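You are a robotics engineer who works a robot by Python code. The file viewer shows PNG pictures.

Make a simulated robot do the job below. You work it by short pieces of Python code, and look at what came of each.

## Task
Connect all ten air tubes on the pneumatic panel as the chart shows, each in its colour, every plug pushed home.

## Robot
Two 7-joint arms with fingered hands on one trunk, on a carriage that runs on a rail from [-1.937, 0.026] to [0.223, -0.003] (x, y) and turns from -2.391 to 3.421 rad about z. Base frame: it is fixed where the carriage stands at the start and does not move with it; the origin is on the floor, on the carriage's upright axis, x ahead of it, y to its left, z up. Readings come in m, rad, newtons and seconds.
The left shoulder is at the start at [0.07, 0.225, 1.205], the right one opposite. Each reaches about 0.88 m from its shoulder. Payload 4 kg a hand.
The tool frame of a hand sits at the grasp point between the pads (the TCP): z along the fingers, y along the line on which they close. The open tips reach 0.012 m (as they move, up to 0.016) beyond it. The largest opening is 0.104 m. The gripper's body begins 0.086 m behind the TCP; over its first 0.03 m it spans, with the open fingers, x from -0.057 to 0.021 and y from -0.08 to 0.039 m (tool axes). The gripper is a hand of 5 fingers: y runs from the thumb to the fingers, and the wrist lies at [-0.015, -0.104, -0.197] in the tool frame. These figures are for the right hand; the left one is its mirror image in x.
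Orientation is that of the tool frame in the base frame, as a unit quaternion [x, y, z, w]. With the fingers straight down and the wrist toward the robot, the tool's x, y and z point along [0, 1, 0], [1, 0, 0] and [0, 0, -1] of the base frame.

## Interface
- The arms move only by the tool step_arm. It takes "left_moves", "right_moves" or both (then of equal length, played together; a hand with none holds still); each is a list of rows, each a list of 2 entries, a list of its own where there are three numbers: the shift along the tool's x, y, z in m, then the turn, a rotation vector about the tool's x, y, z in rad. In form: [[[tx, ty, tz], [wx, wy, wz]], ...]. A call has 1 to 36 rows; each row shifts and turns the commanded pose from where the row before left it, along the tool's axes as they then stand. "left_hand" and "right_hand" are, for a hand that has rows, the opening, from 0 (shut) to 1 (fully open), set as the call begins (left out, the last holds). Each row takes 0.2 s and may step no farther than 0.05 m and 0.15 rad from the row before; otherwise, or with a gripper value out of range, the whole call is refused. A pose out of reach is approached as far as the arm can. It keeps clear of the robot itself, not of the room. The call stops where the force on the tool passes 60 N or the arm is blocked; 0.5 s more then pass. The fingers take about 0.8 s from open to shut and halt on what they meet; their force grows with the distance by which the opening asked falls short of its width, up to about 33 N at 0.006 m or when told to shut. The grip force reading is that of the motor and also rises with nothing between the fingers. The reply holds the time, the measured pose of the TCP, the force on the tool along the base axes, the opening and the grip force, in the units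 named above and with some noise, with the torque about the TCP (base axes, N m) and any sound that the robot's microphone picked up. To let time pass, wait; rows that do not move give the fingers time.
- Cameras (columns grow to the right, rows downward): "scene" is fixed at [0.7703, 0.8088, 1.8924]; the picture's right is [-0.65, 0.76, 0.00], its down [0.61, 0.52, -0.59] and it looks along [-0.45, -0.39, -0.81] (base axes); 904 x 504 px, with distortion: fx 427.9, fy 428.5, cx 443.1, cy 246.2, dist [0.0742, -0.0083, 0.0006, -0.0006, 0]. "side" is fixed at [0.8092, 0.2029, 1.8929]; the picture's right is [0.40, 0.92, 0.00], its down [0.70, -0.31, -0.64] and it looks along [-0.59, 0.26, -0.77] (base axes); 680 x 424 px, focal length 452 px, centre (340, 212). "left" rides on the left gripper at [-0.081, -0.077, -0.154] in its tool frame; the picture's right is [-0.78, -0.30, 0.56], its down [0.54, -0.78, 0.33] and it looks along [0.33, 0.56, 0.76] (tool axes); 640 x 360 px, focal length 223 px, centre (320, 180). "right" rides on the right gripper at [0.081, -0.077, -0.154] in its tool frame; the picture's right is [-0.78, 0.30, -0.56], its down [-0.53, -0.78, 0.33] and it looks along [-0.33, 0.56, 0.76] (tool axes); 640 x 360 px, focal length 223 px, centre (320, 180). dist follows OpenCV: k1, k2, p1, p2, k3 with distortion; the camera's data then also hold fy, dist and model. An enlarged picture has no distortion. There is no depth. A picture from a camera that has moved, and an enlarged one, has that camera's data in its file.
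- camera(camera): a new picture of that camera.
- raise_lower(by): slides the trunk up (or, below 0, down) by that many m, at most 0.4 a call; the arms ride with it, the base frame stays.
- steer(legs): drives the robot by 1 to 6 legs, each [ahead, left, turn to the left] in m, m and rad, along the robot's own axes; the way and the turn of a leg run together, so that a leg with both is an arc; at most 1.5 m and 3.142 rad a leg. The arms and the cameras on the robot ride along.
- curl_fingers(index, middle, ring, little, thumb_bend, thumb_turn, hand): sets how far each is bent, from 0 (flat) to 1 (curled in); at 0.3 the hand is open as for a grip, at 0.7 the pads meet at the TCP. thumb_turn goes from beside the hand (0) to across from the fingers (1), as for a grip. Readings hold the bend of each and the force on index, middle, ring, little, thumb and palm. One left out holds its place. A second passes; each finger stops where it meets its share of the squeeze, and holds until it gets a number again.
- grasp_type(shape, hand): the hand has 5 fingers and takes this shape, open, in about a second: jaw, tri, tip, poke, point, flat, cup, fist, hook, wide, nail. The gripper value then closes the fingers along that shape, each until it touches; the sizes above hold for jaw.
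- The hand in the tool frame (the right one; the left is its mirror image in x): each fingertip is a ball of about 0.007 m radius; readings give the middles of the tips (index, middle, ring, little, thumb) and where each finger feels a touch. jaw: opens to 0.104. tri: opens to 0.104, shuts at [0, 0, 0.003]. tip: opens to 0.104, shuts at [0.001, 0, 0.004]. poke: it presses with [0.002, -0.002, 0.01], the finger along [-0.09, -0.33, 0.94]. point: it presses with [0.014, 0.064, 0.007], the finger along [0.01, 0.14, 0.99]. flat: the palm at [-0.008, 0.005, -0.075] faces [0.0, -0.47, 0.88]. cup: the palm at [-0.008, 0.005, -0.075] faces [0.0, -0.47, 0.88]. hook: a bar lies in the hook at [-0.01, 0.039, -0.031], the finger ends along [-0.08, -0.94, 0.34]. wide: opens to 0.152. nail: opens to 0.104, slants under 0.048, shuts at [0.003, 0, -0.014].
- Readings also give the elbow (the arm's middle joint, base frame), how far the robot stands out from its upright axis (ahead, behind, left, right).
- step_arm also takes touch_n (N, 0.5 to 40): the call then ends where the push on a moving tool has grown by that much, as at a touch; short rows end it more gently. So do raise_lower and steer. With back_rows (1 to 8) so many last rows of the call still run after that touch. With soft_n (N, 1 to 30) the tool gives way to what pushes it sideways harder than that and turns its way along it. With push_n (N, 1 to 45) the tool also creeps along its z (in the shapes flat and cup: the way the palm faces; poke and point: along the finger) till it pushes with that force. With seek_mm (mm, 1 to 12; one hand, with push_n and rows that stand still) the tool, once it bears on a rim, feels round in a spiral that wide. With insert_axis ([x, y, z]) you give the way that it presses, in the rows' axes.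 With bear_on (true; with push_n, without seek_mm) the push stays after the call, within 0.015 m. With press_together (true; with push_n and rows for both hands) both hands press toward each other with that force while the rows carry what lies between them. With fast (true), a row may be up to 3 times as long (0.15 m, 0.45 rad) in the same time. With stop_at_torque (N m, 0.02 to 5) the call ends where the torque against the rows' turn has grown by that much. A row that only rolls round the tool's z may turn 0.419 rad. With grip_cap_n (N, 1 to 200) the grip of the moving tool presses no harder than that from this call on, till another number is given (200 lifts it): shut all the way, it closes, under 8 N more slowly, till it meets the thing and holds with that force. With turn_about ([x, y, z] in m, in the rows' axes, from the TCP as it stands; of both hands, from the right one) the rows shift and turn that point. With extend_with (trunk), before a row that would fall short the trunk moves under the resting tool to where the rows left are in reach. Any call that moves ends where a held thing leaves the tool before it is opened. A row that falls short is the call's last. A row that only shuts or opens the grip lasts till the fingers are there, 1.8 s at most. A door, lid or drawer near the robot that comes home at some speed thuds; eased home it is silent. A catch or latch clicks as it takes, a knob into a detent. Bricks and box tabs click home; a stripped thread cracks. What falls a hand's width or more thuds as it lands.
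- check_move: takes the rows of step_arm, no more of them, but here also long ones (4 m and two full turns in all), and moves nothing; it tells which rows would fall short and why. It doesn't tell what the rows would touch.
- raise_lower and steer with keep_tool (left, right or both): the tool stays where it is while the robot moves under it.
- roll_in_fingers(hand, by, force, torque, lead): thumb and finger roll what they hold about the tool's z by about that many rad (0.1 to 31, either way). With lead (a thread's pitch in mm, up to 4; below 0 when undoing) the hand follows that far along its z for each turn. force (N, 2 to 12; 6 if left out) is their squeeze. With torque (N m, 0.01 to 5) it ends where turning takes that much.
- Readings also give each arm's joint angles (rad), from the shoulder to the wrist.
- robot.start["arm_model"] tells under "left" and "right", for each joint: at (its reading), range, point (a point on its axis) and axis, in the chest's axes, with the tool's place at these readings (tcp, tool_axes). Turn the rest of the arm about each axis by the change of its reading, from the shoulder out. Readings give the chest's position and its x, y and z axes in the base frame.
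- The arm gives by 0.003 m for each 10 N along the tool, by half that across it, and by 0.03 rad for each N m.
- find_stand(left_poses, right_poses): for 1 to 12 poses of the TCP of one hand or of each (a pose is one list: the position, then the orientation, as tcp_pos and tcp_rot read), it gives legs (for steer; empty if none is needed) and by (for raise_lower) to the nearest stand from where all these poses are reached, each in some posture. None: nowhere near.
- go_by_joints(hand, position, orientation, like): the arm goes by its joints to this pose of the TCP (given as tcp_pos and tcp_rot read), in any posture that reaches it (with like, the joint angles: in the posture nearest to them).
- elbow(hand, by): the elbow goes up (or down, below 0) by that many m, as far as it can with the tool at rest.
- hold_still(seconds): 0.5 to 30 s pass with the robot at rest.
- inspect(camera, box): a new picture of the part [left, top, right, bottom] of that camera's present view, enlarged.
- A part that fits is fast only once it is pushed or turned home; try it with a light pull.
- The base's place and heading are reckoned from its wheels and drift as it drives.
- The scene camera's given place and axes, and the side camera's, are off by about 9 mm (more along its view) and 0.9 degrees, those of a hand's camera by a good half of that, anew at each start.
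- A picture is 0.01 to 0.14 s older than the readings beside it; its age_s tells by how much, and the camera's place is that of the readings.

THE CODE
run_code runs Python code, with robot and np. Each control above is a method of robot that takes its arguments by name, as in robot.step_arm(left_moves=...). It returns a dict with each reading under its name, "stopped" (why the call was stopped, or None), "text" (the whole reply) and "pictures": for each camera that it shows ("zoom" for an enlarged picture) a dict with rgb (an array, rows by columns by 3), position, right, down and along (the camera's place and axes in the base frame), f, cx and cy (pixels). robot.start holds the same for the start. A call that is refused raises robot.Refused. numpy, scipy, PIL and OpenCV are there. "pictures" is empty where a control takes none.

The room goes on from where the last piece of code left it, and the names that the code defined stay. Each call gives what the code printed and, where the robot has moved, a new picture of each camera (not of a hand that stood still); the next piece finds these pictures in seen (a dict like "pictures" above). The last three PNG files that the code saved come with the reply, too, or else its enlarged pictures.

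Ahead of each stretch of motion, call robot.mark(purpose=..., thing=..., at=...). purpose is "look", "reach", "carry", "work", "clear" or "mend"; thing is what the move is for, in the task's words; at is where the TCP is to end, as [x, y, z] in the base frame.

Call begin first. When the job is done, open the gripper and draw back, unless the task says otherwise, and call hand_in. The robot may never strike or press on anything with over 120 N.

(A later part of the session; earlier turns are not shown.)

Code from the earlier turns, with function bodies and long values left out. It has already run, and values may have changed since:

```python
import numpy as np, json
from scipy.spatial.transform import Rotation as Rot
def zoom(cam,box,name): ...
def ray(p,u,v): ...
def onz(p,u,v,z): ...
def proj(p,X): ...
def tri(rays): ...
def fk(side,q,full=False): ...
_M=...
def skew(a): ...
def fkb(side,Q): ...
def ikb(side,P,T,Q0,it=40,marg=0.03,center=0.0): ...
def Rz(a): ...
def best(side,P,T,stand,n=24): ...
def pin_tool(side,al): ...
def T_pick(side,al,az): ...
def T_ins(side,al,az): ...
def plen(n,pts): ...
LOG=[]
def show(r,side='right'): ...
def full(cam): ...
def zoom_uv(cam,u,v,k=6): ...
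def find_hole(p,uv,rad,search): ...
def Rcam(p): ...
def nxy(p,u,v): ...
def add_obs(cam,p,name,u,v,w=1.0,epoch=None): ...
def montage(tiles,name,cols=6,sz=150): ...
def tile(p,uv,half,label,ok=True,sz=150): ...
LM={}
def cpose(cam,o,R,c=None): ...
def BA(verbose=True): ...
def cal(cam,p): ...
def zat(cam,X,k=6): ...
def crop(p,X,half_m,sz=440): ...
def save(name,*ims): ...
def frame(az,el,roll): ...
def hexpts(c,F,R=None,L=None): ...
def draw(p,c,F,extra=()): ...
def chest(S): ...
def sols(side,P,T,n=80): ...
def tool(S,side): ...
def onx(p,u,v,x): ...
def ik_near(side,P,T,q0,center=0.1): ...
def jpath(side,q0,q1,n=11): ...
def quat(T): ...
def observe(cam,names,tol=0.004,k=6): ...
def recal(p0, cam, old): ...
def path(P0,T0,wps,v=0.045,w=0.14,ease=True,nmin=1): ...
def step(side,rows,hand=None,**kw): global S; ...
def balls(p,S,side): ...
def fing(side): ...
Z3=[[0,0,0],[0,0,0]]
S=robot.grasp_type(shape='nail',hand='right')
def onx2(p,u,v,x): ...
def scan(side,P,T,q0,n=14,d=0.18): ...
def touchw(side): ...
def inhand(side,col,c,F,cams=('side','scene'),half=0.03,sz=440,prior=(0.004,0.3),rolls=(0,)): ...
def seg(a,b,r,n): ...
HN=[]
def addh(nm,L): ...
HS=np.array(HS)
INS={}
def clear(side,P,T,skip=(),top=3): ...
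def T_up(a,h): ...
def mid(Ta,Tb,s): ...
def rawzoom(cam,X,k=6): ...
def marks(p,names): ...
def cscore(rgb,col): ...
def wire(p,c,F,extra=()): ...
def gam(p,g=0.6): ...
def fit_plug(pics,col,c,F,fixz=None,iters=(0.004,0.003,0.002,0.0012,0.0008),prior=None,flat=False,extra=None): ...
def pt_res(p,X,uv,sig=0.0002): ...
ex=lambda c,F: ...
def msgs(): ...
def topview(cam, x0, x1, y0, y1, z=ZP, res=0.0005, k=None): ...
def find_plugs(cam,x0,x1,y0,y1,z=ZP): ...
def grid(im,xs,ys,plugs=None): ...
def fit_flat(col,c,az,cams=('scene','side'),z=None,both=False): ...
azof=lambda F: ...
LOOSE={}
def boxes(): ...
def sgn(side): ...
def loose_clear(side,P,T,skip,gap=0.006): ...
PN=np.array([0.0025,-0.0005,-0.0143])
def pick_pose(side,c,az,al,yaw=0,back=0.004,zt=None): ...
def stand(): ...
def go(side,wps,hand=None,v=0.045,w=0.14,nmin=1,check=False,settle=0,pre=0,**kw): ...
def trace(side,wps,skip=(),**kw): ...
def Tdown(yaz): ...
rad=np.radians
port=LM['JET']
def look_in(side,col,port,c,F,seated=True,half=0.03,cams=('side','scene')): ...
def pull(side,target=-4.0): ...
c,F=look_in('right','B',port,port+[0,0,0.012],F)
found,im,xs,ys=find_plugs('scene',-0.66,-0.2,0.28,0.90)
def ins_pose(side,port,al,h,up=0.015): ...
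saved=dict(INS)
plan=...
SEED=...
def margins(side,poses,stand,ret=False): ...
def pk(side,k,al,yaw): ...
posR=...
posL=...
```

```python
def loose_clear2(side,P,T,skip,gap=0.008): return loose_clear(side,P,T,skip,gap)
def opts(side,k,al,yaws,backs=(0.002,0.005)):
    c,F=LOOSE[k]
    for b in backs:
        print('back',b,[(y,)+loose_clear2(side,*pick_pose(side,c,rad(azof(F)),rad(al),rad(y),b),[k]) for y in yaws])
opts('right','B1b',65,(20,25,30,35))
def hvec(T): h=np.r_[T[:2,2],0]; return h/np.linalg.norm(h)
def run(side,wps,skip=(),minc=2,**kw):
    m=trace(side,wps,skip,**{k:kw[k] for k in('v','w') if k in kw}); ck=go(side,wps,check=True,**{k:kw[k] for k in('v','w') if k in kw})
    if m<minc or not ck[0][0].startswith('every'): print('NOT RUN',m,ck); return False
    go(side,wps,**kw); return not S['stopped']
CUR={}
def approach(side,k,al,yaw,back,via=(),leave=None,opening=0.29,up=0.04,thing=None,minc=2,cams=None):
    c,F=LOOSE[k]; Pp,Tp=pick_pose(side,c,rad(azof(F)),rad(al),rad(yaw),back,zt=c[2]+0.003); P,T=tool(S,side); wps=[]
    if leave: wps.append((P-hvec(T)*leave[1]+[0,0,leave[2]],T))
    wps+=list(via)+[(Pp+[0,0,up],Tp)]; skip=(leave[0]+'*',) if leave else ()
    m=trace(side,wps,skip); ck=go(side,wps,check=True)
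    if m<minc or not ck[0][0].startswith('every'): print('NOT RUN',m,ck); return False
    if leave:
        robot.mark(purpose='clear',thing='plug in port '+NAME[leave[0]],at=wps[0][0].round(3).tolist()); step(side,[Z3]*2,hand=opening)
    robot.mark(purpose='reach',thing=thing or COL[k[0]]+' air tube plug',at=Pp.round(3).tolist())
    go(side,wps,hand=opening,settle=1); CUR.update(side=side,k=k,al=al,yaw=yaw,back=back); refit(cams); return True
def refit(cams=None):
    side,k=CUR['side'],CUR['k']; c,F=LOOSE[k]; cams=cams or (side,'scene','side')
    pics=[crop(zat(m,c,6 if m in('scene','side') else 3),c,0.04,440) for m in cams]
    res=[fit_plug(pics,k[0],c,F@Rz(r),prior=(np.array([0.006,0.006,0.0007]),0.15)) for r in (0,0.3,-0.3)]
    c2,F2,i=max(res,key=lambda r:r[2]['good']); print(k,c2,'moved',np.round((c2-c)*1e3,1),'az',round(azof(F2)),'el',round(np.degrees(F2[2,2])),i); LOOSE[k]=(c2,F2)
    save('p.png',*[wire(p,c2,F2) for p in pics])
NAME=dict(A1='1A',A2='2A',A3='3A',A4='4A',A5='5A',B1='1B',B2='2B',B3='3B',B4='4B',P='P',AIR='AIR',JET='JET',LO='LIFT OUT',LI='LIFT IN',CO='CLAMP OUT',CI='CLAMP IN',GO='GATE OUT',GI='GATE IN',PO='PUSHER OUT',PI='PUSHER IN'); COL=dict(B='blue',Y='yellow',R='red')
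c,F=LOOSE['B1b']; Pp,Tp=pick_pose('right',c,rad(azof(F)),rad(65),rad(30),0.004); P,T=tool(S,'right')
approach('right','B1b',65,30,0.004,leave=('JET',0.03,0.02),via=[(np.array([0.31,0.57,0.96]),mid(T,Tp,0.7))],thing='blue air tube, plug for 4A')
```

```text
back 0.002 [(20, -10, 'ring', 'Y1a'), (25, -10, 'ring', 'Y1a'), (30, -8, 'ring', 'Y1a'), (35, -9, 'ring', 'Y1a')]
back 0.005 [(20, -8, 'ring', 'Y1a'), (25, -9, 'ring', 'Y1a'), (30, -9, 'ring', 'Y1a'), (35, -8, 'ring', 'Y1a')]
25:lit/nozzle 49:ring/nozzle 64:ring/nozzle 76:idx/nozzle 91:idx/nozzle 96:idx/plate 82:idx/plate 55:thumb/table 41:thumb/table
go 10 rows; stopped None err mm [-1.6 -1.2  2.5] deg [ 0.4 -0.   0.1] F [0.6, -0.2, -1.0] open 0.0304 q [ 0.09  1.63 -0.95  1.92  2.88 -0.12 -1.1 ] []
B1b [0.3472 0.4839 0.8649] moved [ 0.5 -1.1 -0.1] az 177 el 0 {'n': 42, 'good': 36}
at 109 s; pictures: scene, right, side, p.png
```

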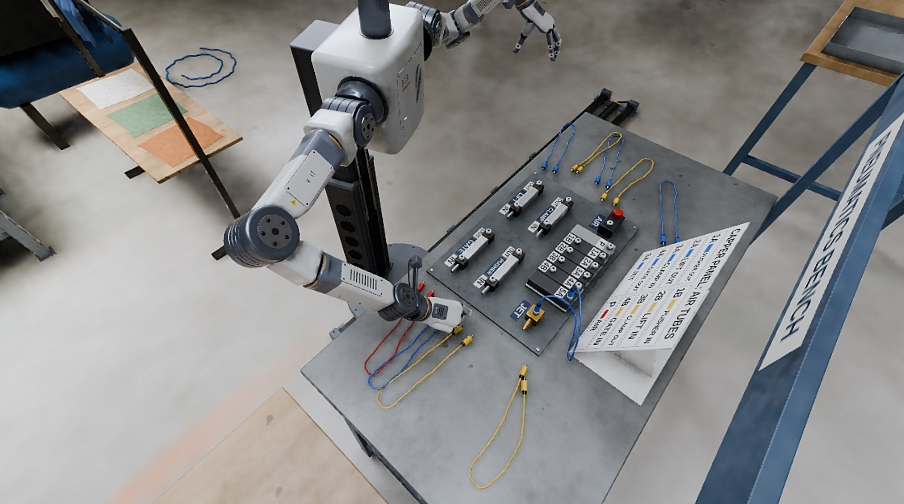

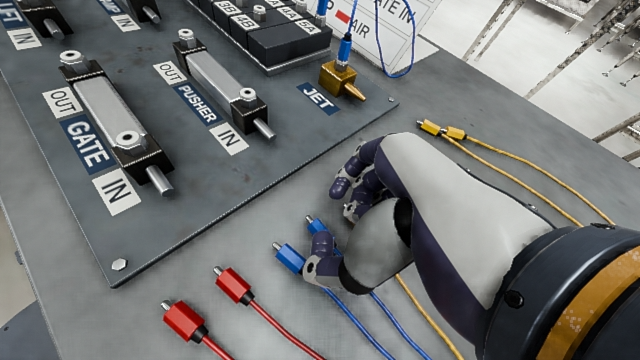

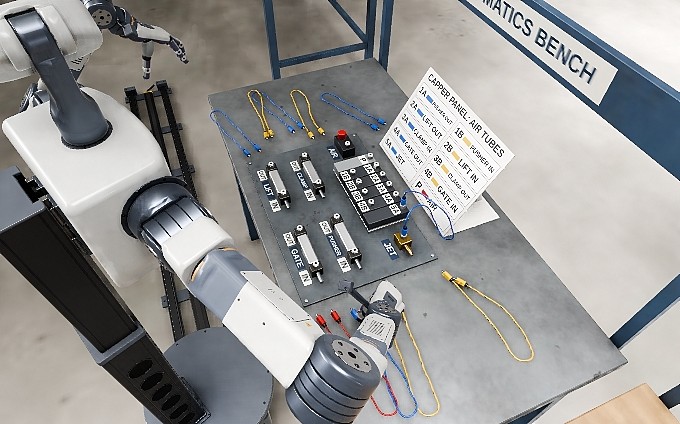

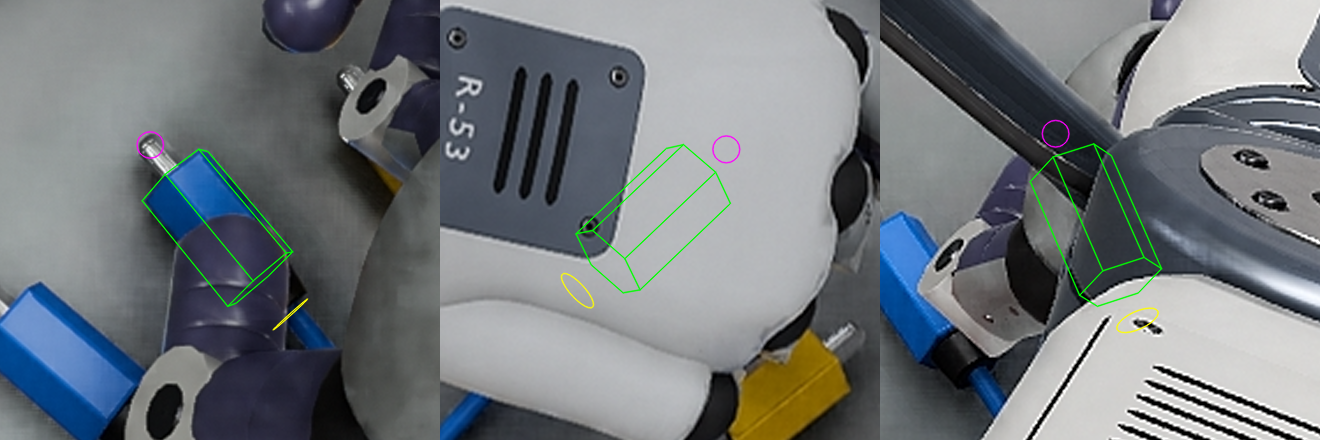

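```python
def parts_clear(side,P,T,skip,gap=0.008):
    H=HS[:,:3].copy(); n=np.array(HN); H[n=='idx',1]+=gap; H[n=='thumb',1]-=gap; X=P+(H*sgn(side))@T.T; out={}
    for k,(c,F) in LOOSE.items():
        if k in skip: continue
        for s,r in((-0.016,0.0045),(-0.008,0.0075),(0,0.0075),(0.008,0.0075),(0.015,0.003),(0.0195,0.0025)):
            d=np.linalg.norm(X-(c+F[:,2]*s),axis=1)-r-HS[:,3]
            for i in np.nonzero(d<0.004)[0]: out[HN[i]+'/'+k]=min(out.get(HN[i]+'/'+k,99),round(float(d[i])*1e3))
    return out
def opts(side,k,als,yaws,backs=(0.004,)):
    c,F=LOOSE[k]
    for al in als:
        for b in backs: print(al,b,[(y,parts_clear(side,*pick_pose(side,c,rad(azof(F)),rad(al),rad(y),b),[k])) for y in yaws])
opts('right','B1b',(75,80,85),(25,30,35,40),(0.001,0.004))
c,F=LOOSE['B1b']; Pp,Tp=pick_pose('right',c,rad(azof(F)),rad(82),rad(33),0.003)
print(go('right',[(Pp+[0,0,0.025],Tp),(Pp,Tp)],check=True)); scan('right',Pp,Tp,S['right_joint angles'],5)
```

```text
75 0.001 [(25, {'ring/Y1a': -4, 'mid/Y1a': 0, 'idx/Y1a': -1, 'thumb/B1a': -6}), (30, {'ring/Y1a': -3, 'mid/Y1a': 1, 'idx/Y1a': 3, 'thumb/B1a': -5}), (35, {'ring/Y1a': -4, 'mid/Y1a': 2, 'thumb/B1a': -4}), (40, {'ring/Y1a': -3, 'thumb/B1a': -2})]
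75 0.004 [(25, {'ring/Y1a': -4, 'mid/Y1a': 0, 'idx/Y1a': -3, 'thumb/B1a': -6}), (30, {'ring/Y1a': -4, 'mid/Y1a': 0, 'idx/Y1a': 0, 'thumb/B1a': -4}), (35, {'ring/Y1a': -3, 'mid/Y1a': 1, 'idx/Y1a': 4, 'thumb/B1a': -2}), (40, {'ring/Y1a': -4, 'mid/Y1a': 2, 'thumb/B1a': 0})]
80 0.001 [(25, {'ring/Y1a': -1, 'mid/Y1a': 2, 'idx/Y1a': -1, 'thumb/B1a': -6}), (30, {'ring/Y1a': -1, 'mid/Y1a': 2, 'idx/Y1a': 3, 'thumb/B1a': -6}), (35, {'ring/Y1a': -1, 'mid/Y1a': 4, 'thumb/B1a': -4}), (40, {'ring/Y1a': -1, 'thumb/B1a': -2})]
80 0.004 [(25, {'ring/Y1a': -1, 'mid/Y1a': 1, 'idx/Y1a': -3, 'thumb/B1a': -6}), (30, {'ring/Y1a': -1, 'mid/Y1a': 2, 'idx/Y1a': 0, 'thumb/B1a': -4}), (35, {'ring/Y1a': -1, 'mid/Y1a': 3, 'idx/Y1a': 4, 'thumb/B1a': -2}), (40, {'ring/Y1a': -1, 'thumb/B1a': 0})]
85 0.001 [(25, {'ring/Y1a': 2, 'mid/Y1a': 3, 'idx/Y1a': 0, 'thumb/B1a': -6}), (30, {'ring/Y1a': 2, 'idx/Y1a': 3, 'thumb/B1a': -6}), (35, {'ring/Y1a': 2, 'thumb/B1a': -4}), (40, {'ring/Y1a': 2, 'thumb/B1a': -2})]
85 0.004 [(25, {'ring/Y1a': 2, 'idx/Y1a': -3, 'mid/Y1a': 3, 'thumb/B1a': -6}), (30, {'ring/Y1a': 2, 'mid/Y1a': 3, 'idx/Y1a': 0, 'thumb/B1a': -5}), (35, {'ring/Y1a': 2, 'idx/Y1a': 4, 'thumb/B1a': -3}), (40, {'ring/Y1a': 2, 'thumb/B1a': 0})]
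(['every row is in reach'], 4)
   [ 1.23  1.52 -2.14  1.98  3.24  0.24 -1.68] [0.62 0.29 1.28]
   [ 0.98  1.53 -1.88  1.98  3.28  0.24 -1.73] [0.62 0.29 1.28]
   [ 0.73  1.53 -1.63  1.98  3.32  0.25 -1.77] [0.62 0.28 1.28]
   [ 0.49  1.53 -1.37  1.98  3.36  0.25 -1.82] [0.62 0.28 1.28]
   [ 0.24  1.53 -1.12  1.98  3.39  0.25 -1.86] [0.62 0.28 1.27]
   [-0.    1.52 -0.87  1.98  3.44  0.26 -1.92] [0.62 0.28 1.27]
   [-0.24  1.5  -0.62  1.98  3.51  0.26 -2.  ] [0.62 0.27 1.27]
   [-0.44  1.47 -0.39  1.98  3.61  0.28 -2.13] [0.62 0.26 1.26]
   [-0.58  1.41 -0.21  1.98  3.75  0.31 -2.32] [0.63 0.25 1.25]
   [-0.64  1.35 -0.11  1.98  3.86  0.35 -2.48] [0.63 0.23 1.23]
   [-0.64  1.35 -0.1   1.98  3.86  0.36 -2.49] [0.63 0.23 1.23]
at 109 s; pictures: scene, side
```

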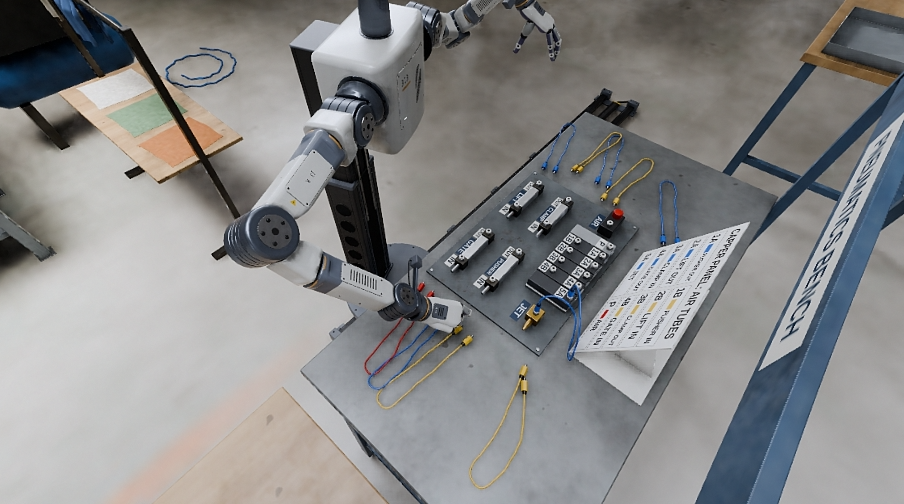

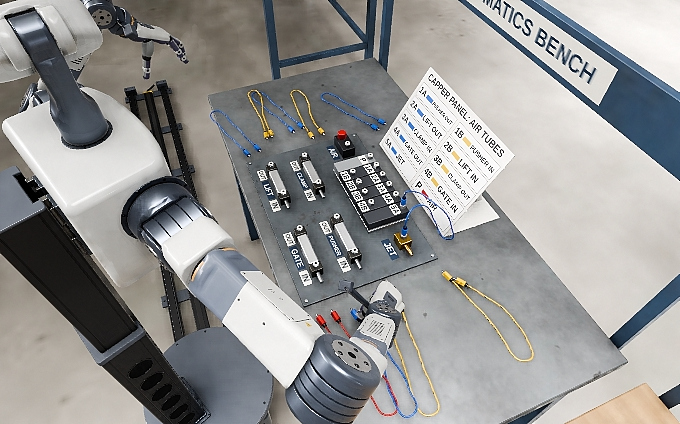

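```python
c,F=LOOSE['B1b']; az=rad(azof(F)); Pp,Tp=pick_pose('right',c,az,rad(83),rad(36),0.003); dn=Tp.T@[0,0,-1.]
go('right',[(Pp+[0,0,0.022],Tp),(Pp+[0,0,0.014],Tp)],v=0.012,w=0.1,settle=1)
go('right',[(Pp+[0,0,-0.003],Tp)],v=0.004,touch_n=3); fing('right'); touchw('right')
pics=[crop(zat('right',c,2),c,0.06,600)]; c,F,i=fit_plug(pics,'B',c,F,prior=(np.array([0.004,0.004,0.0007]),0.1)); P,T=tool(S,'right'); print(c,azof(F),i,T.T@(c-P))
save('p.png',wire(balls(pics[0],S,'right'),c,F))
```

```text
go 6 rows; stopped None err mm [ 0.4 -0.5 -0. ] deg [ 0.   0.  -0.1] F [-0.1, 0.2, 0.5] open 0.0304 q [-1.01  1.93 -0.1   2.01  2.37  0.34 -0.59] []
go 6 rows; stopped stopped in row 6 (right hand): the force on the tool changed by as much as was asked; the commanded pose now lies on the row's line, as far along as the tool got err mm [-0.9  1.5  3.9] deg [-0.1  0.  -0.2] F [0.1, -0.9, 1.4] open 0.0304 q [-1.12  1.93 -0.01  1.97  2.35  0.35 -0.58] ["stopped in row 6 (right hand): the force on the tool changed by as much as was asked; the commanded pose now lies on the row's line, as far along as the tool got"]
{'opening': 0.0304, 'finger_force': 0.0, 'finger forces': [0.0, 0.0, 0.0, 0.1, 0.3, 0.1], 'bend': [0.7, 0.93, 0.95, 0.96, 0.5, 1.0], 'touch': [None, None, None, None, [0.0073, -0.0376, -0.0143]], 'wrist_force': [0.1, -0.9, 1.4], 'wrist_torque': [-0.05, -0.04, 0.01]} tips [0.0019, 0.0219, -0.0148] [0.0018, -0.0228, -0.0157] stopped stopped in row 6 (right hand): the force on the tool changed by as much as was asked; the commanded pose now lies on the row's line, as far along as the tool got
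P [0.3497 0.486  0.8544] tips [0.3379 0.5045 0.8693 0.3621 0.4669 0.8702] touch [None, None, None, None, [0.3653, 0.4514, 0.8695]]
[0.3477 0.4828 0.8673] 176.9423456626249 {'n': 74, 'good': 54} [ 0.005  -0.0017 -0.0123]
at 112 s; pictures: scene, right, side, p.png
```

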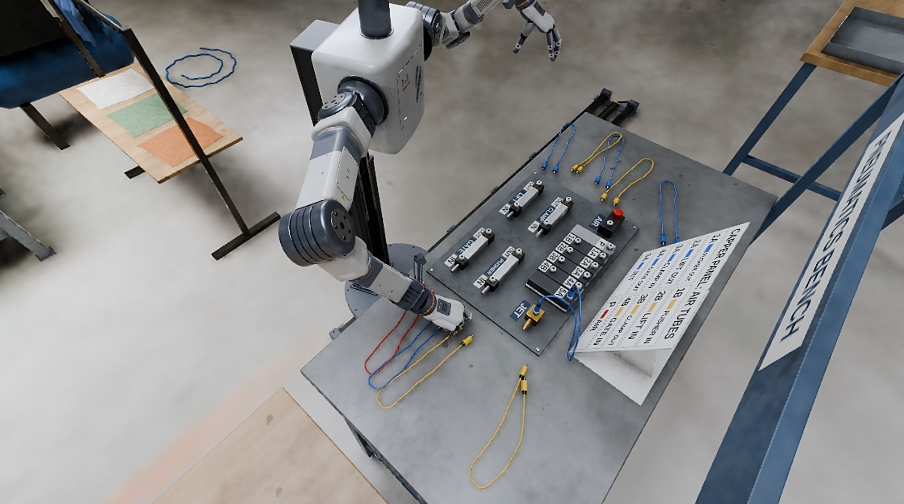

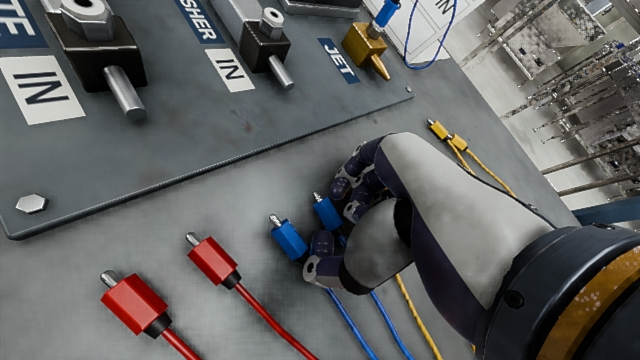

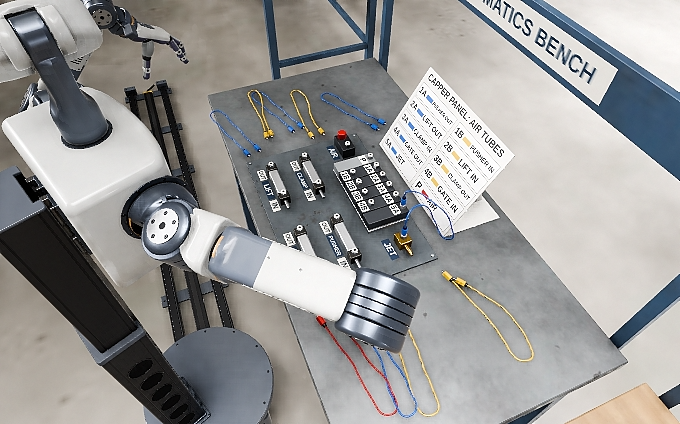

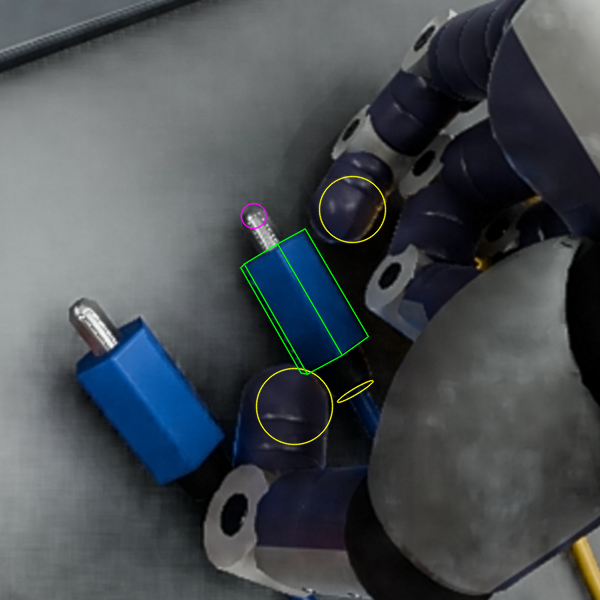

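```python
az=rad(azof(F)); Pq,Tq=pick_pose('right',c,az,rad(82),rad(14),0.004); P,T=tool(S,'right'); Pq[2]=P[2]-0.0002
go('right',[(Pq,Tq)],v=0.003,w=0.1,hand=0.26,touch_n=5); dn=Tq.T@[0,0,-1.]
step('right',[Z3]*3,push_n=3,insert_axis=dn.tolist()); fing('right'); touchw('right')
pics=[crop(zat('right',c,2),c,0.06,600)]; c,F,i=fit_plug(pics,'B',c,F,prior=(np.array([0.004,0.004,0.0007]),0.1)); P,T=tool(S,'right'); print(c,azof(F),i,T.T@(c-P))
save('p.png',wire(balls(pics[0],S,'right'),c,F))
```

```text
go 5 rows; stopped None err mm [ 0.  -0.7  1.9] deg [-0.   0.1  2.3] F [0.2, -0.9, 0.9] open 0.0288 q [-1.17  2.01 -0.04  2.07  2.65  0.64 -0.52] []
{'opening': 0.0274, 'finger_force': 0.1, 'finger forces': [0.0, 0.0, 0.1, 0.0, 0.0, 0.1], 'bend': [0.71, 0.93, 0.95, 0.96, 0.5, 1.0], 'touch': None, 'wrist_force': [-0.3, -0.1, 0.3], 'wrist_torque': [0.01, 0.02, 0.02]} tips [0.0028, 0.0212, -0.013] [0.0017, -0.0216, -0.0145] stopped None
P [0.3533 0.4836 0.8562] tips [0.3475 0.504  0.8695 0.3586 0.4627 0.8708] touch []
[0.3458 0.4828 0.8678] 187.78250900017358 {'n': 72, 'good': 52} [ 0.009   0.001  -0.0104]
at 115 s; pictures: scene, right, side, p.png
```

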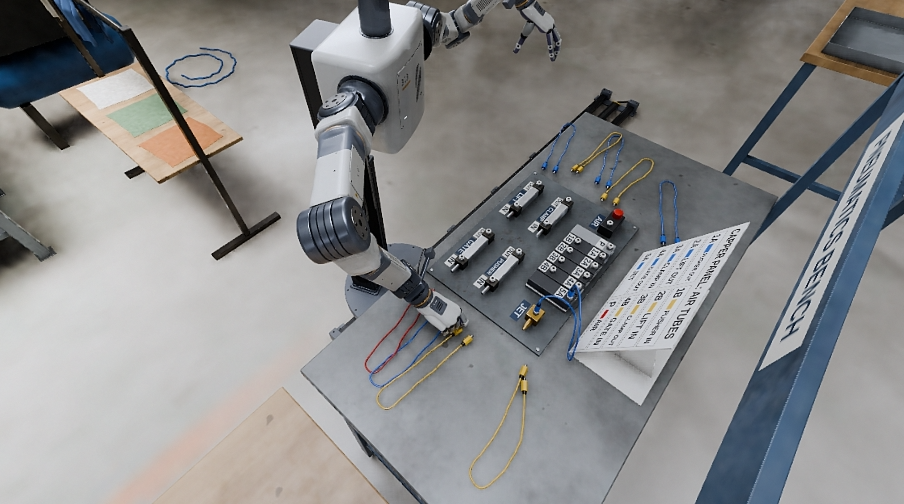

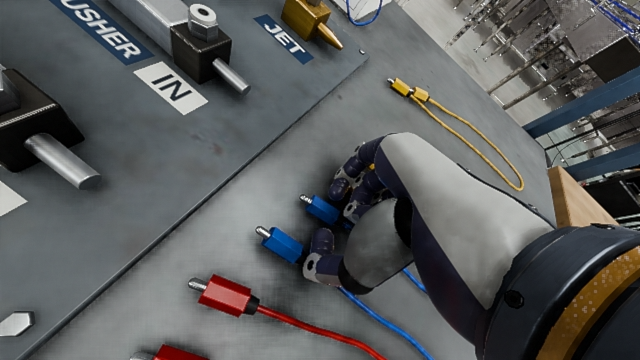

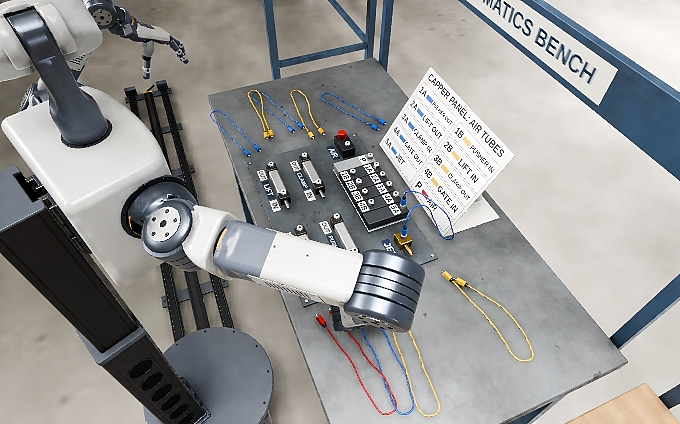

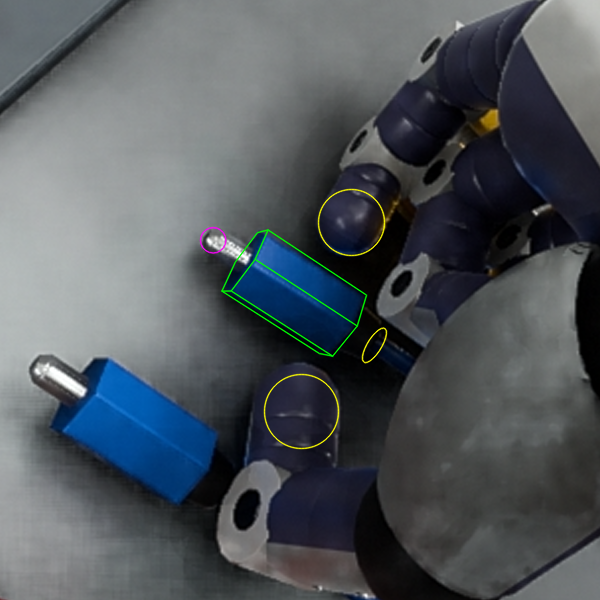

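```python
az=rad(azof(F)); Pq,Tq=pick_pose('right',c,az,rad(80),rad(11),0.0045,zt=0.8683); P,T=tool(S,'right'); print(go('right',[(Pq,Tq)],v=0.003,w=0.1,check=True))
go('right',[(Pq,Tq)],v=0.003,w=0.1,touch_n=4); dn=Tq.T@[0,0,-1.]
step('right',[Z3]*3,push_n=3,insert_axis=dn.tolist()); fing('right'); touchw('right'); print(msgs())
```

```text
(['every row is in reach'], 2)
go 2 rows; stopped None err mm [-0.6 -1.4 -0.7] deg [0.  0.1 0.2] F [-0.1, -1.0, 2.4] open 0.0273 q [-1.18  1.94  0.    2.01  2.52  0.5  -0.53] []
{'opening': 0.0268, 'finger_force': 0.0, 'finger forces': [0.0, 0.1, 0.1, 0.0, 1.3, 0.1], 'bend': [0.71, 0.93, 0.95, 0.96, 0.5, 1.0], 'touch': [None, None, None, None, [-0.0019, -0.0232, -0.0065]], 'wrist_force': [-0.8, -0.2, 2.0], 'wrist_torque': [-0.07, -0.02, -0.04]} tips [0.0021, 0.0211, -0.0126] [0.0029, -0.0201, -0.0149] stopped None
P [0.3493 0.4825 0.8533] tips [0.3426 0.5025 0.8661 0.3556 0.4634 0.8685] touch [None, None, None, None, [0.3597, 0.4615, 0.8594]]
[]
at 117 s; pictures: scene, right, side
```

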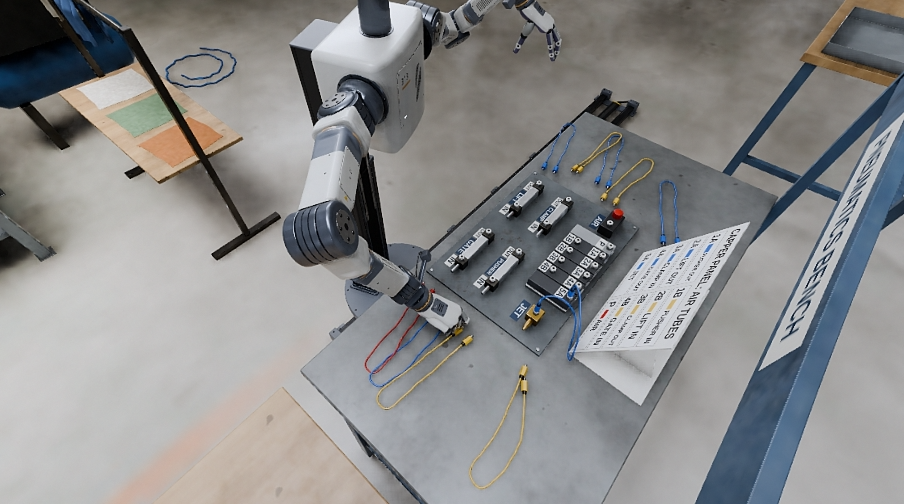

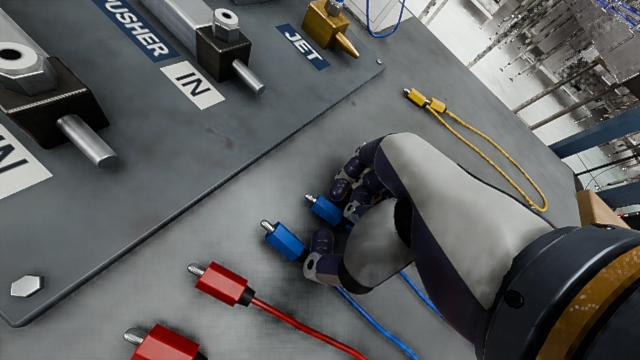

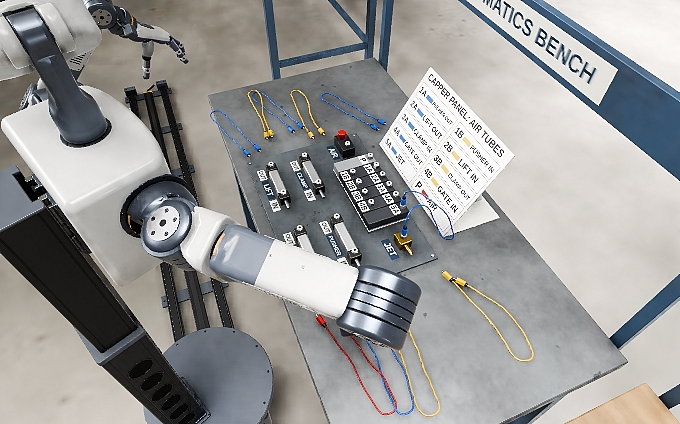

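```python
step('right',[Z3]*7,hand=0.0,grip_cap_n=5,push_n=3,insert_axis=dn.tolist()); fing('right')
P,T=tool(S,'right'); ct=T.T@(c-P); Ft=T.T@F
robot.mark(purpose='carry',thing='blue plug to port 4A',at=(LM['A4']+[0,0,0.015]).round(3).tolist())
Th=T_pick('right',rad(58),rad(192)); Ph=np.array([0.268,0.462,0.884])-Th@PN
print(clear('right',Ph-[0,0,0.006],Th,skip=('plate',)),parts_clear('right',Ph-[0,0,0.006],Th,['B1b'],0))
wps=[(P+[-0.003,0,0.02],T),(P*0.4+Ph*0.6+[0,0,0.028],mid(T,Th,0.6)),(Ph+[0,0,0.003],Th)]
if run('right',wps,skip=('table','plate'),v=0.014,w=0.1,settle=1):
    fing('right'); P,T=tool(S,'right'); c,F,pics=inhand('right','B',P+T@ct,T@Ft,rolls=(0,0.3,-0.3)); save('p.png',*[wire(p,c,F) for p in pics])
```

```text
{'opening': 0.0097, 'finger_force': 5.0, 'finger forces': [6.1, 0.1, 0.0, 0.0, 7.2, 0.1], 'bend': [0.74, 1.0, 1.0, 1.0, 0.5, 1.0], 'touch': [[0.0037, 0.0068, -0.0143], None, None, None, [0.0022, -0.0098, -0.0121]], 'wrist_force': [0.0, -1.2, 2.2], 'wrist_torque': [0.0, -0.01, 0.0]} tips [0.0029, 0.011, -0.0139] [0.0032, -0.0146, -0.0153] stopped None
[(10, 'ring', 'table'), (11, 'lit', 'table'), (11, 'thumb', 'table')] {}
86:idx/rodP 84:idx/rodP 80:idx/rodP 70:idx/rodP 58:idx/rodP 46:idx/rodP 37:idx/rodP 26:idx/rodP 17:idx/rodP 14:idx/rodP
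NOT RUN 14 (['right hand would fall short: row 8, 9, 10 (row 8: joint 1 at its end (1 is at the shoulder); short by 0.006 m and 0.017 rad; another posture of the arm reaches the last pose; with extend_with the robot looks for a place from which the rows are in reach)'], 10)
at 119 s; pictures: scene, right, side
```

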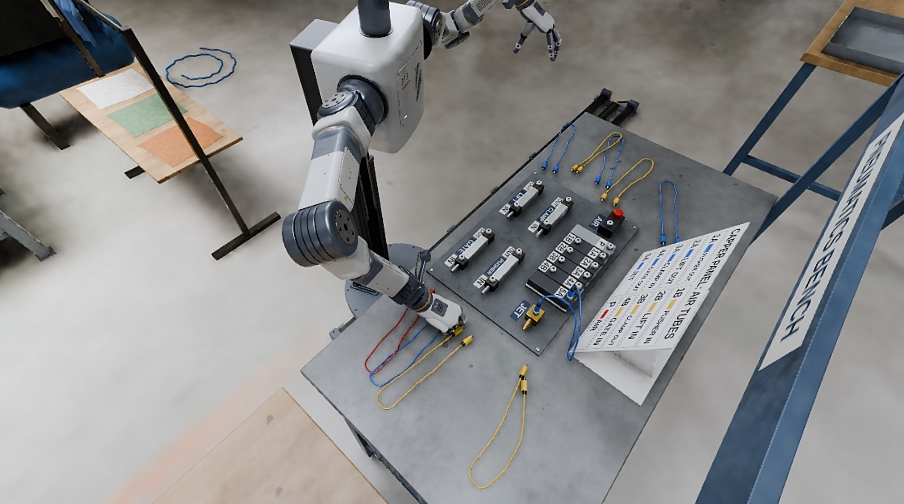

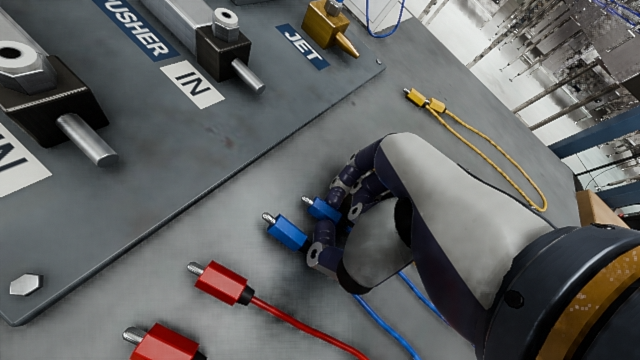

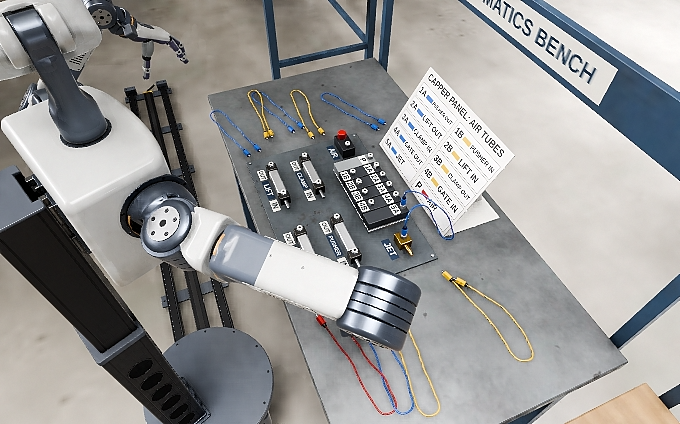

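```python
def jtrace(side,q0,q1,skip=(),n=13,pr=True):
    C,Rc=chest(S); Q=np.linspace(q0,q1,n); p,R,pts,_=fkb(side,Q); cl=[clear(side,Rc@p[i]+C,Rc@R[i],skip,1)[0] for i in range(n)]; X=p@Rc.T+C
    if pr: print('  path',' '.join('(%.2f %.2f %.2f|%d)'%(*X[i],cl[i][0]) for i in range(0,n,2)))
    return min(cl)[0],np.linalg.norm(np.diff(X,axis=0),axis=1).sum(),(Rot.from_matrix(R[:-1]).inv()*Rot.from_matrix(R[1:])).magnitude().sum()
P,T=tool(S,'right'); Tl=T_pick('right',rad(72),rad(200)); Pl=P+[-0.015,-0.004,0.05]
print(go('right',[(P+[-0.002,0,0.02],T),(Pl,Tl)],check=True))
ql,_,_=ik_near('right',Pl,Tl,S['right_joint angles'],center=0); print(ql)
Pg=Ph+[0,0,0.035]
for q0 in ([0.5,1.55,-1.35,2.1,0.8,0.3,1.2],[0.0,1.5,-0.9,2.1,-0.5,0.3,2.3],[0.5,1.5,-1.4,2.1,1.5,-0.3,0.5],[-0.3,1.2,-0.4,2.1,1.8,-0.5,0.2],[1.2,1.5,-2.1,2.1,1,0.4,1]):
    q,e,pts=ik_near('right',Pg,Th,q0,center=0); print(np.round(q,2),round(e,4),np.round(pts[3],2)); print(np.round(jtrace('right',ql,q),2))
```

```text
(['every row is in reach'], 2)
[-0.7196  1.8359 -0.3005  2.0826  2.4513  0.2919 -0.4792]
[-0.53  1.42 -0.29  2.14  0.1  -0.28  1.81] 0.0 [0.63 0.25 1.25]
  path (0.33 0.48 0.90|51) (0.30 0.46 0.91|49) (0.28 0.44 0.92|50) (0.27 0.42 0.91|44) (0.27 0.42 0.91|36) (0.27 0.43 0.90|33) (0.26 0.46 0.91|28)
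[28.    0.14  0.62]
[-0.05  1.5  -0.82  2.14 -0.21 -0.28  2.18] 0.0 [0.62 0.27 1.27]
  path (0.33 0.48 0.90|51) (0.31 0.46 0.91|53) (0.30 0.43 0.92|49) (0.29 0.42 0.91|40) (0.29 0.42 0.90|30) (0.28 0.43 0.90|27) (0.26 0.46 0.91|28)
[27.    0.14  0.63]
[-0.    1.51 -0.87  2.14 -0.22 -0.29  2.2 ] 0.0 [0.62 0.28 1.27]
  path (0.33 0.48 0.90|51) (0.31 0.46 0.91|53) (0.30 0.43 0.92|49) (0.29 0.42 0.91|40) (0.29 0.42 0.90|30) (0.28 0.43 0.90|27) (0.26 0.46 0.91|28)
[27.    0.15  0.63]
[-0.65  1.06  0.06  2.14  0.83 -0.47  0.84] 0.0 [0.62 0.17 1.16]
  path (0.33 0.48 0.90|51) (0.29 0.46 0.91|48) (0.26 0.44 0.92|48) (0.25 0.43 0.92|41) (0.24 0.43 0.92|36) (0.25 0.44 0.91|36) (0.26 0.46 0.91|28)
[28.    0.15  0.62]
[ 1.27  1.51 -2.19  2.14  2.72  0.31 -0.69] 0.0 [0.61 0.29 1.29]
  path (0.33 0.48 0.90|51) (0.36 0.48 0.91|57) (0.36 0.48 0.91|56) (0.35 0.47 0.90|52) (0.32 0.47 0.90|49) (0.29 0.46 0.90|37) (0.26 0.46 0.91|28)
[28.    0.13  0.44]
at 119 s; pictures: scene, side
```

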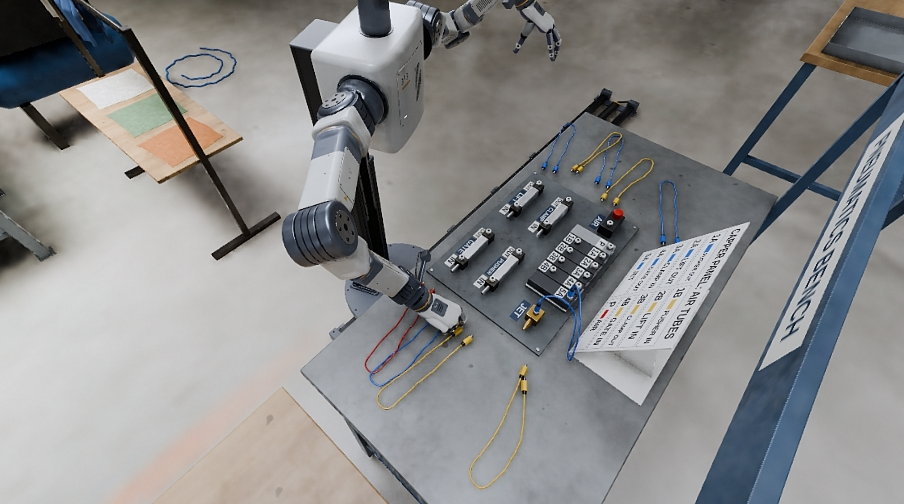

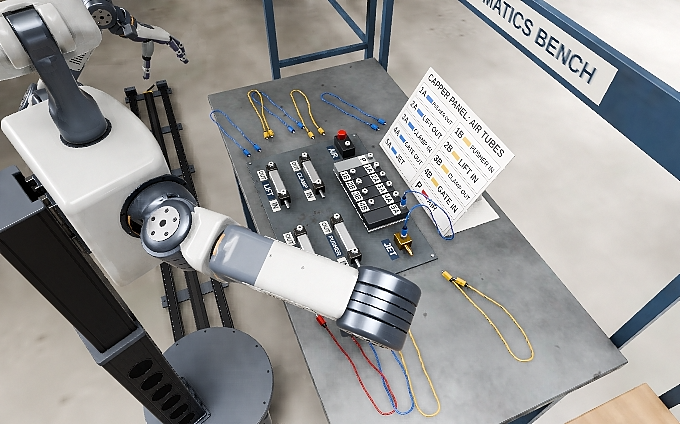

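```python
def goj(side,P,T,q):
    global S
    S=robot.go_by_joints(hand=side,position=list(map(float,P)),orientation=quat(T),like=list(map(float,q))); LOG.append(S); p,t=tool(S,side)
    print('goj',S['stopped'],np.round((p-P)*1e3,1),np.round(S[side+'_joint angles'],2),S[side+'_opening'],S[side+'_finger forces'],msgs()); return not S['stopped']
go('right',[(P+[-0.002,0,0.02],T),(Pl+[0,0,0.008],Tl)],v=0.012,w=0.1); fing('right')
if not S['stopped']:
    q,e,pts=ik_near('right',Pg,Th,[0.0,1.5,-0.9,2.1,-0.5,0.3,2.3],center=0); goj('right',Pg,Th,q)
    P,T=tool(S,'right'); c,F,pics=inhand('right','B',P+T@ct,T@Ft,rolls=(0,0.3,-0.3)); save('p.png',*[wire(p,c,F) for p in pics])
```

```text
go 7 rows; stopped None err mm [-0.2 -0.9 -1.9] deg [-0.2 -0.1 -0.1] F [0.5, 0.2, -0.5] open 0.0095 q [-0.69  1.87 -0.34  2.1   2.42  0.3  -0.43] []
{'opening': 0.0095, 'finger_force': 4.6, 'finger forces': [5.6, 0.0, 0.1, 0.0, 5.0, 0.0], 'bend': [0.74, 1.0, 1.0, 1.0, 0.5, 1.0], 'touch': [[0.0035, 0.0059, -0.0137], None, None, None, [0.002, -0.0094, -0.0128]], 'wrist_force': [0.5, 0.2, -0.5], 'wrist_torque': [0.0, 0.02, -0.02]} tips [0.0029, 0.011, -0.0139] [0.0032, -0.0146, -0.0153] stopped None
Traceback (most recent call last):
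  File "code82", line 8, in <module>
    q,e,pts=ik_near('right',Pg,Th,[0.0,1.5,-0.9,2.1,-0.5,0.3,2.3],center=0); goj('right',Pg,Th,q)
                                                                             ~~~^^^^^^^^^^^^^^^^^
  File "code82", line 4, in goj
    S=robot.go_by_joints(hand=side,position=list(map(float,P)),orientation=quat(T),like=list(map(float,q))); LOG.append(S); p,t=tool(S,side)
Refused: it found no way there; nothing moved
at 121 s; pictures: scene, right, side
```

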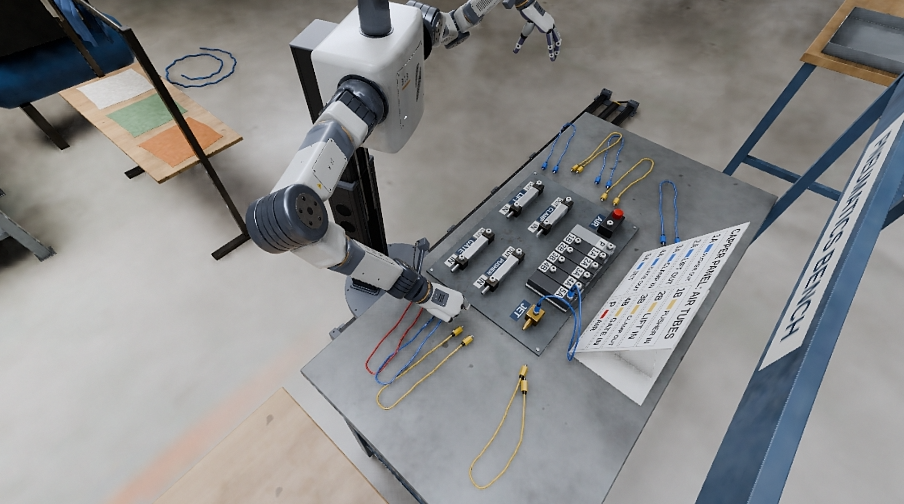

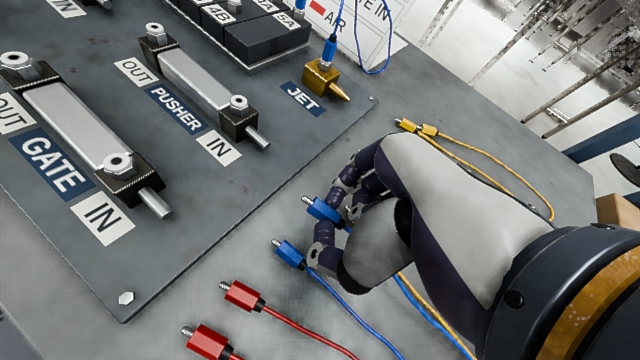

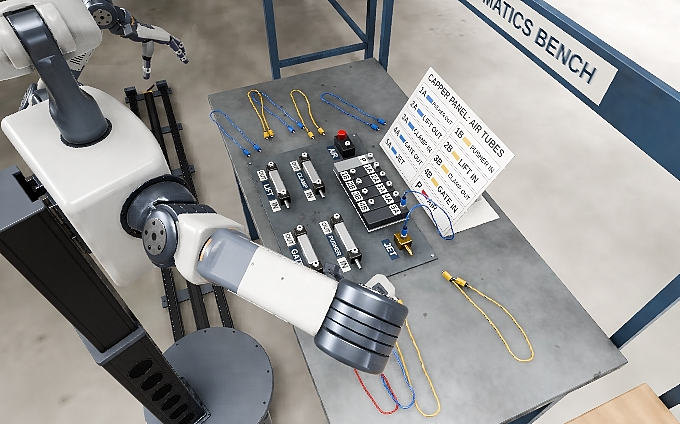

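```python
done=False
for up in (0.05,0.07,0.09):
    for q0 in ([0.0,1.5,-0.9,2.1,-0.5,0.3,2.3],[-0.3,1.2,-0.4,2.1,1.8,-0.5,0.2]):
        Pg=Ph+[0,0,up]; q,e,pts=ik_near('right',Pg,Th,q0,center=0); print(up,np.round(q,2),np.round(jtrace('right',S['right_joint angles'],q,pr=False),2))
        try: goj('right',Pg,Th,q); done=True; break
        except robot.Refused as ex_: print(ex_)
    if done: break
P,T=tool(S,'right'); c,F,pics=inhand('right','B',P+T@ct,T@Ft,rolls=(0,0.3,-0.3)); save('p.png',*[wire(p,c,F) for p in pics])
```

```text
0.05 [-0.06  1.55 -0.8   2.17 -0.19 -0.29  2.2 ] [39.    0.15  0.64]
it found no way there; nothing moved
0.05 [-1.07  1.66  0.15  2.17  2.68  0.33 -0.6 ] [39.    0.08  0.28]
goj None [ 0.4 -0.6 -0.6] [-1.02  1.74  0.05  2.17  2.51  0.37 -0.38] 0.0094 [5.5, 0.1, 0.1, 0.1, 5.0, 0.0] []
plug [0.2628 0.4585 0.9358] axis [-0.9389 -0.05    0.3406] | tool [ 0.009  -0.0022 -0.0132] [0.9683 0.1454 0.2032] roll 4 53 / 73
at 122 s; pictures: scene, right, side, p.png
```

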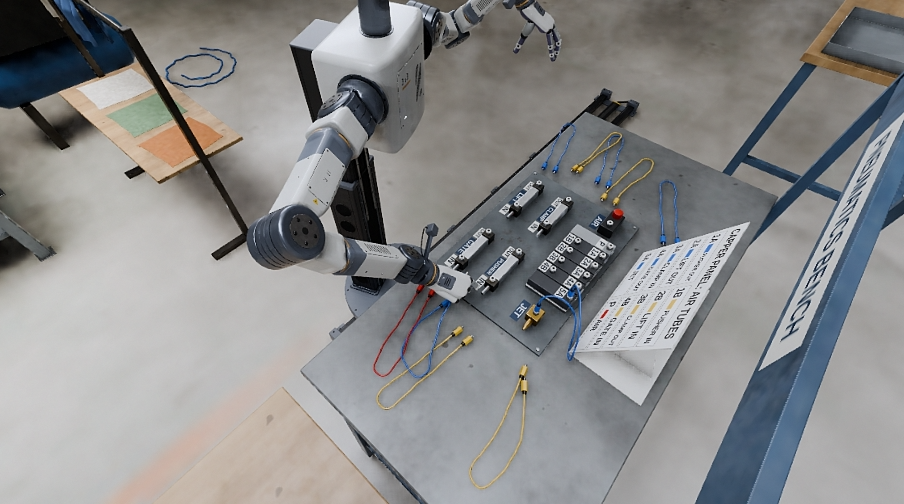

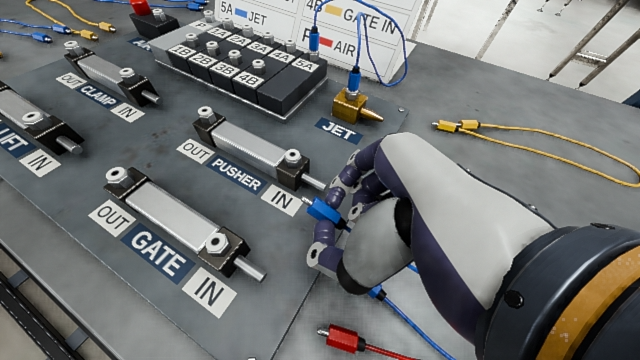

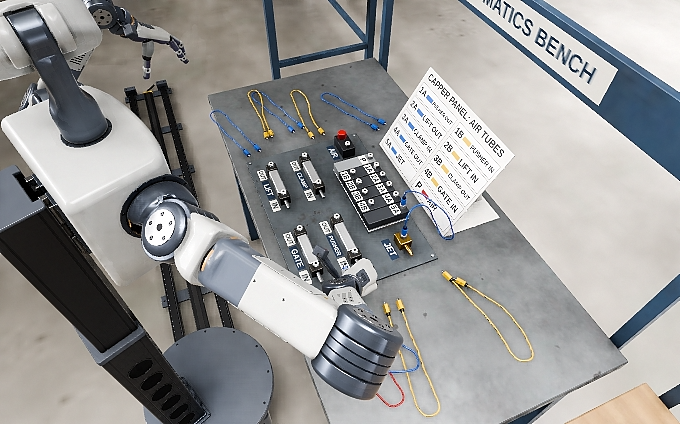

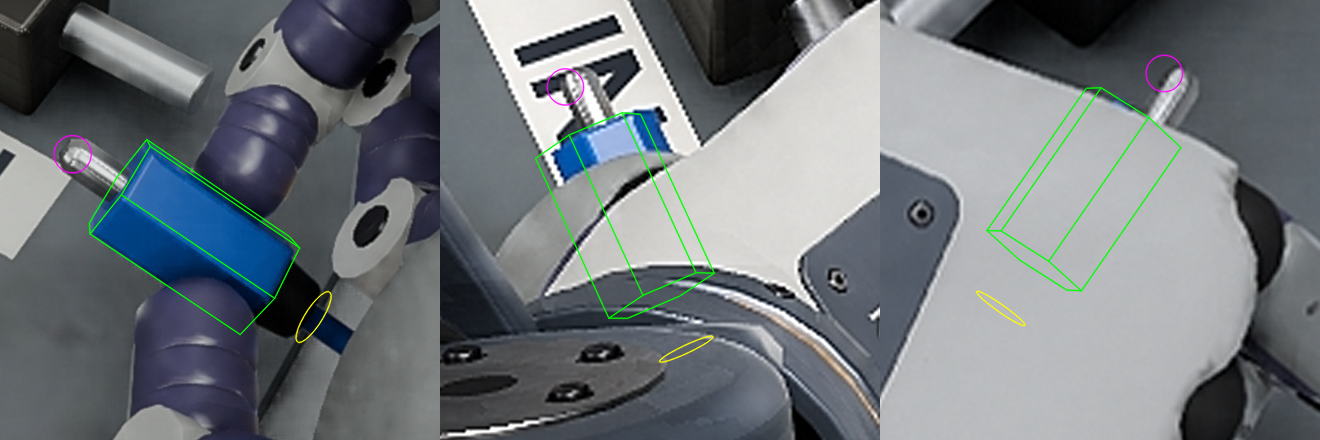

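```python
P,T=tool(S,'right'); ct=T.T@(c-P); Ft=T.T@F
print(go('right',[(Ph+[0,0,-0.008],Th)],check=True,v=0.02))
Ti=T_ins('right',rad(64),rad(45)); Pi=LM['A4']+[0,0,0.038]-Ti@PN
wps=[(Ph+[0,0,-0.008],Th),(Ph+[-0.01,0.01,0.08],mid(Th,Ti,0.1)),(Ph*0.2+Pi*0.8+[0,0,0.10],mid(Th,Ti,0.85)),(Pi,Ti)]
print(go('right',wps,check=True)); print(np.degrees(Rot.from_matrix(Th.T@Ti).magnitude())); trace('right',wps,skip=('plate','table'))
```

```text
(['right hand would fall short: row 2, 3, 4 (row 2: joint 1 at its end (1 is at the shoulder); short by 0.009 m and 0.0 rad; another posture of the arm reaches the last pose; with extend_with the robot looks for a place from which the rows are in reach)'], 4)
(['right hand would fall short: row 1, 2, 7, 8, 9, 10, 11, 12, 13, 14, 15, 16, 17, 18 (row 1: joint 1 at its end (1 is at the shoulder); short by 0.015 m and 0.0 rad; another posture of the arm reaches the last pose; with extend_with the robot looks for a place from which the rows are in reach)'], 18)
100.18117821856808
16:idx/rodP 14:idx/rodP 23:idx/rodP 60:idx/PI 69:idx/PI 79:idx/PI 88:idx/PI 94:thumb/PI 103:thumb/PI 108:idx/JET* 110:idx/JET* 107:idx/A5* 97:idx/A5* 91:idx/A5* 86:idx/A5* 61:thumb/A5* 23:thumb/A5* 16:thumb/A5*
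at 122 s; pictures: scene, side
```

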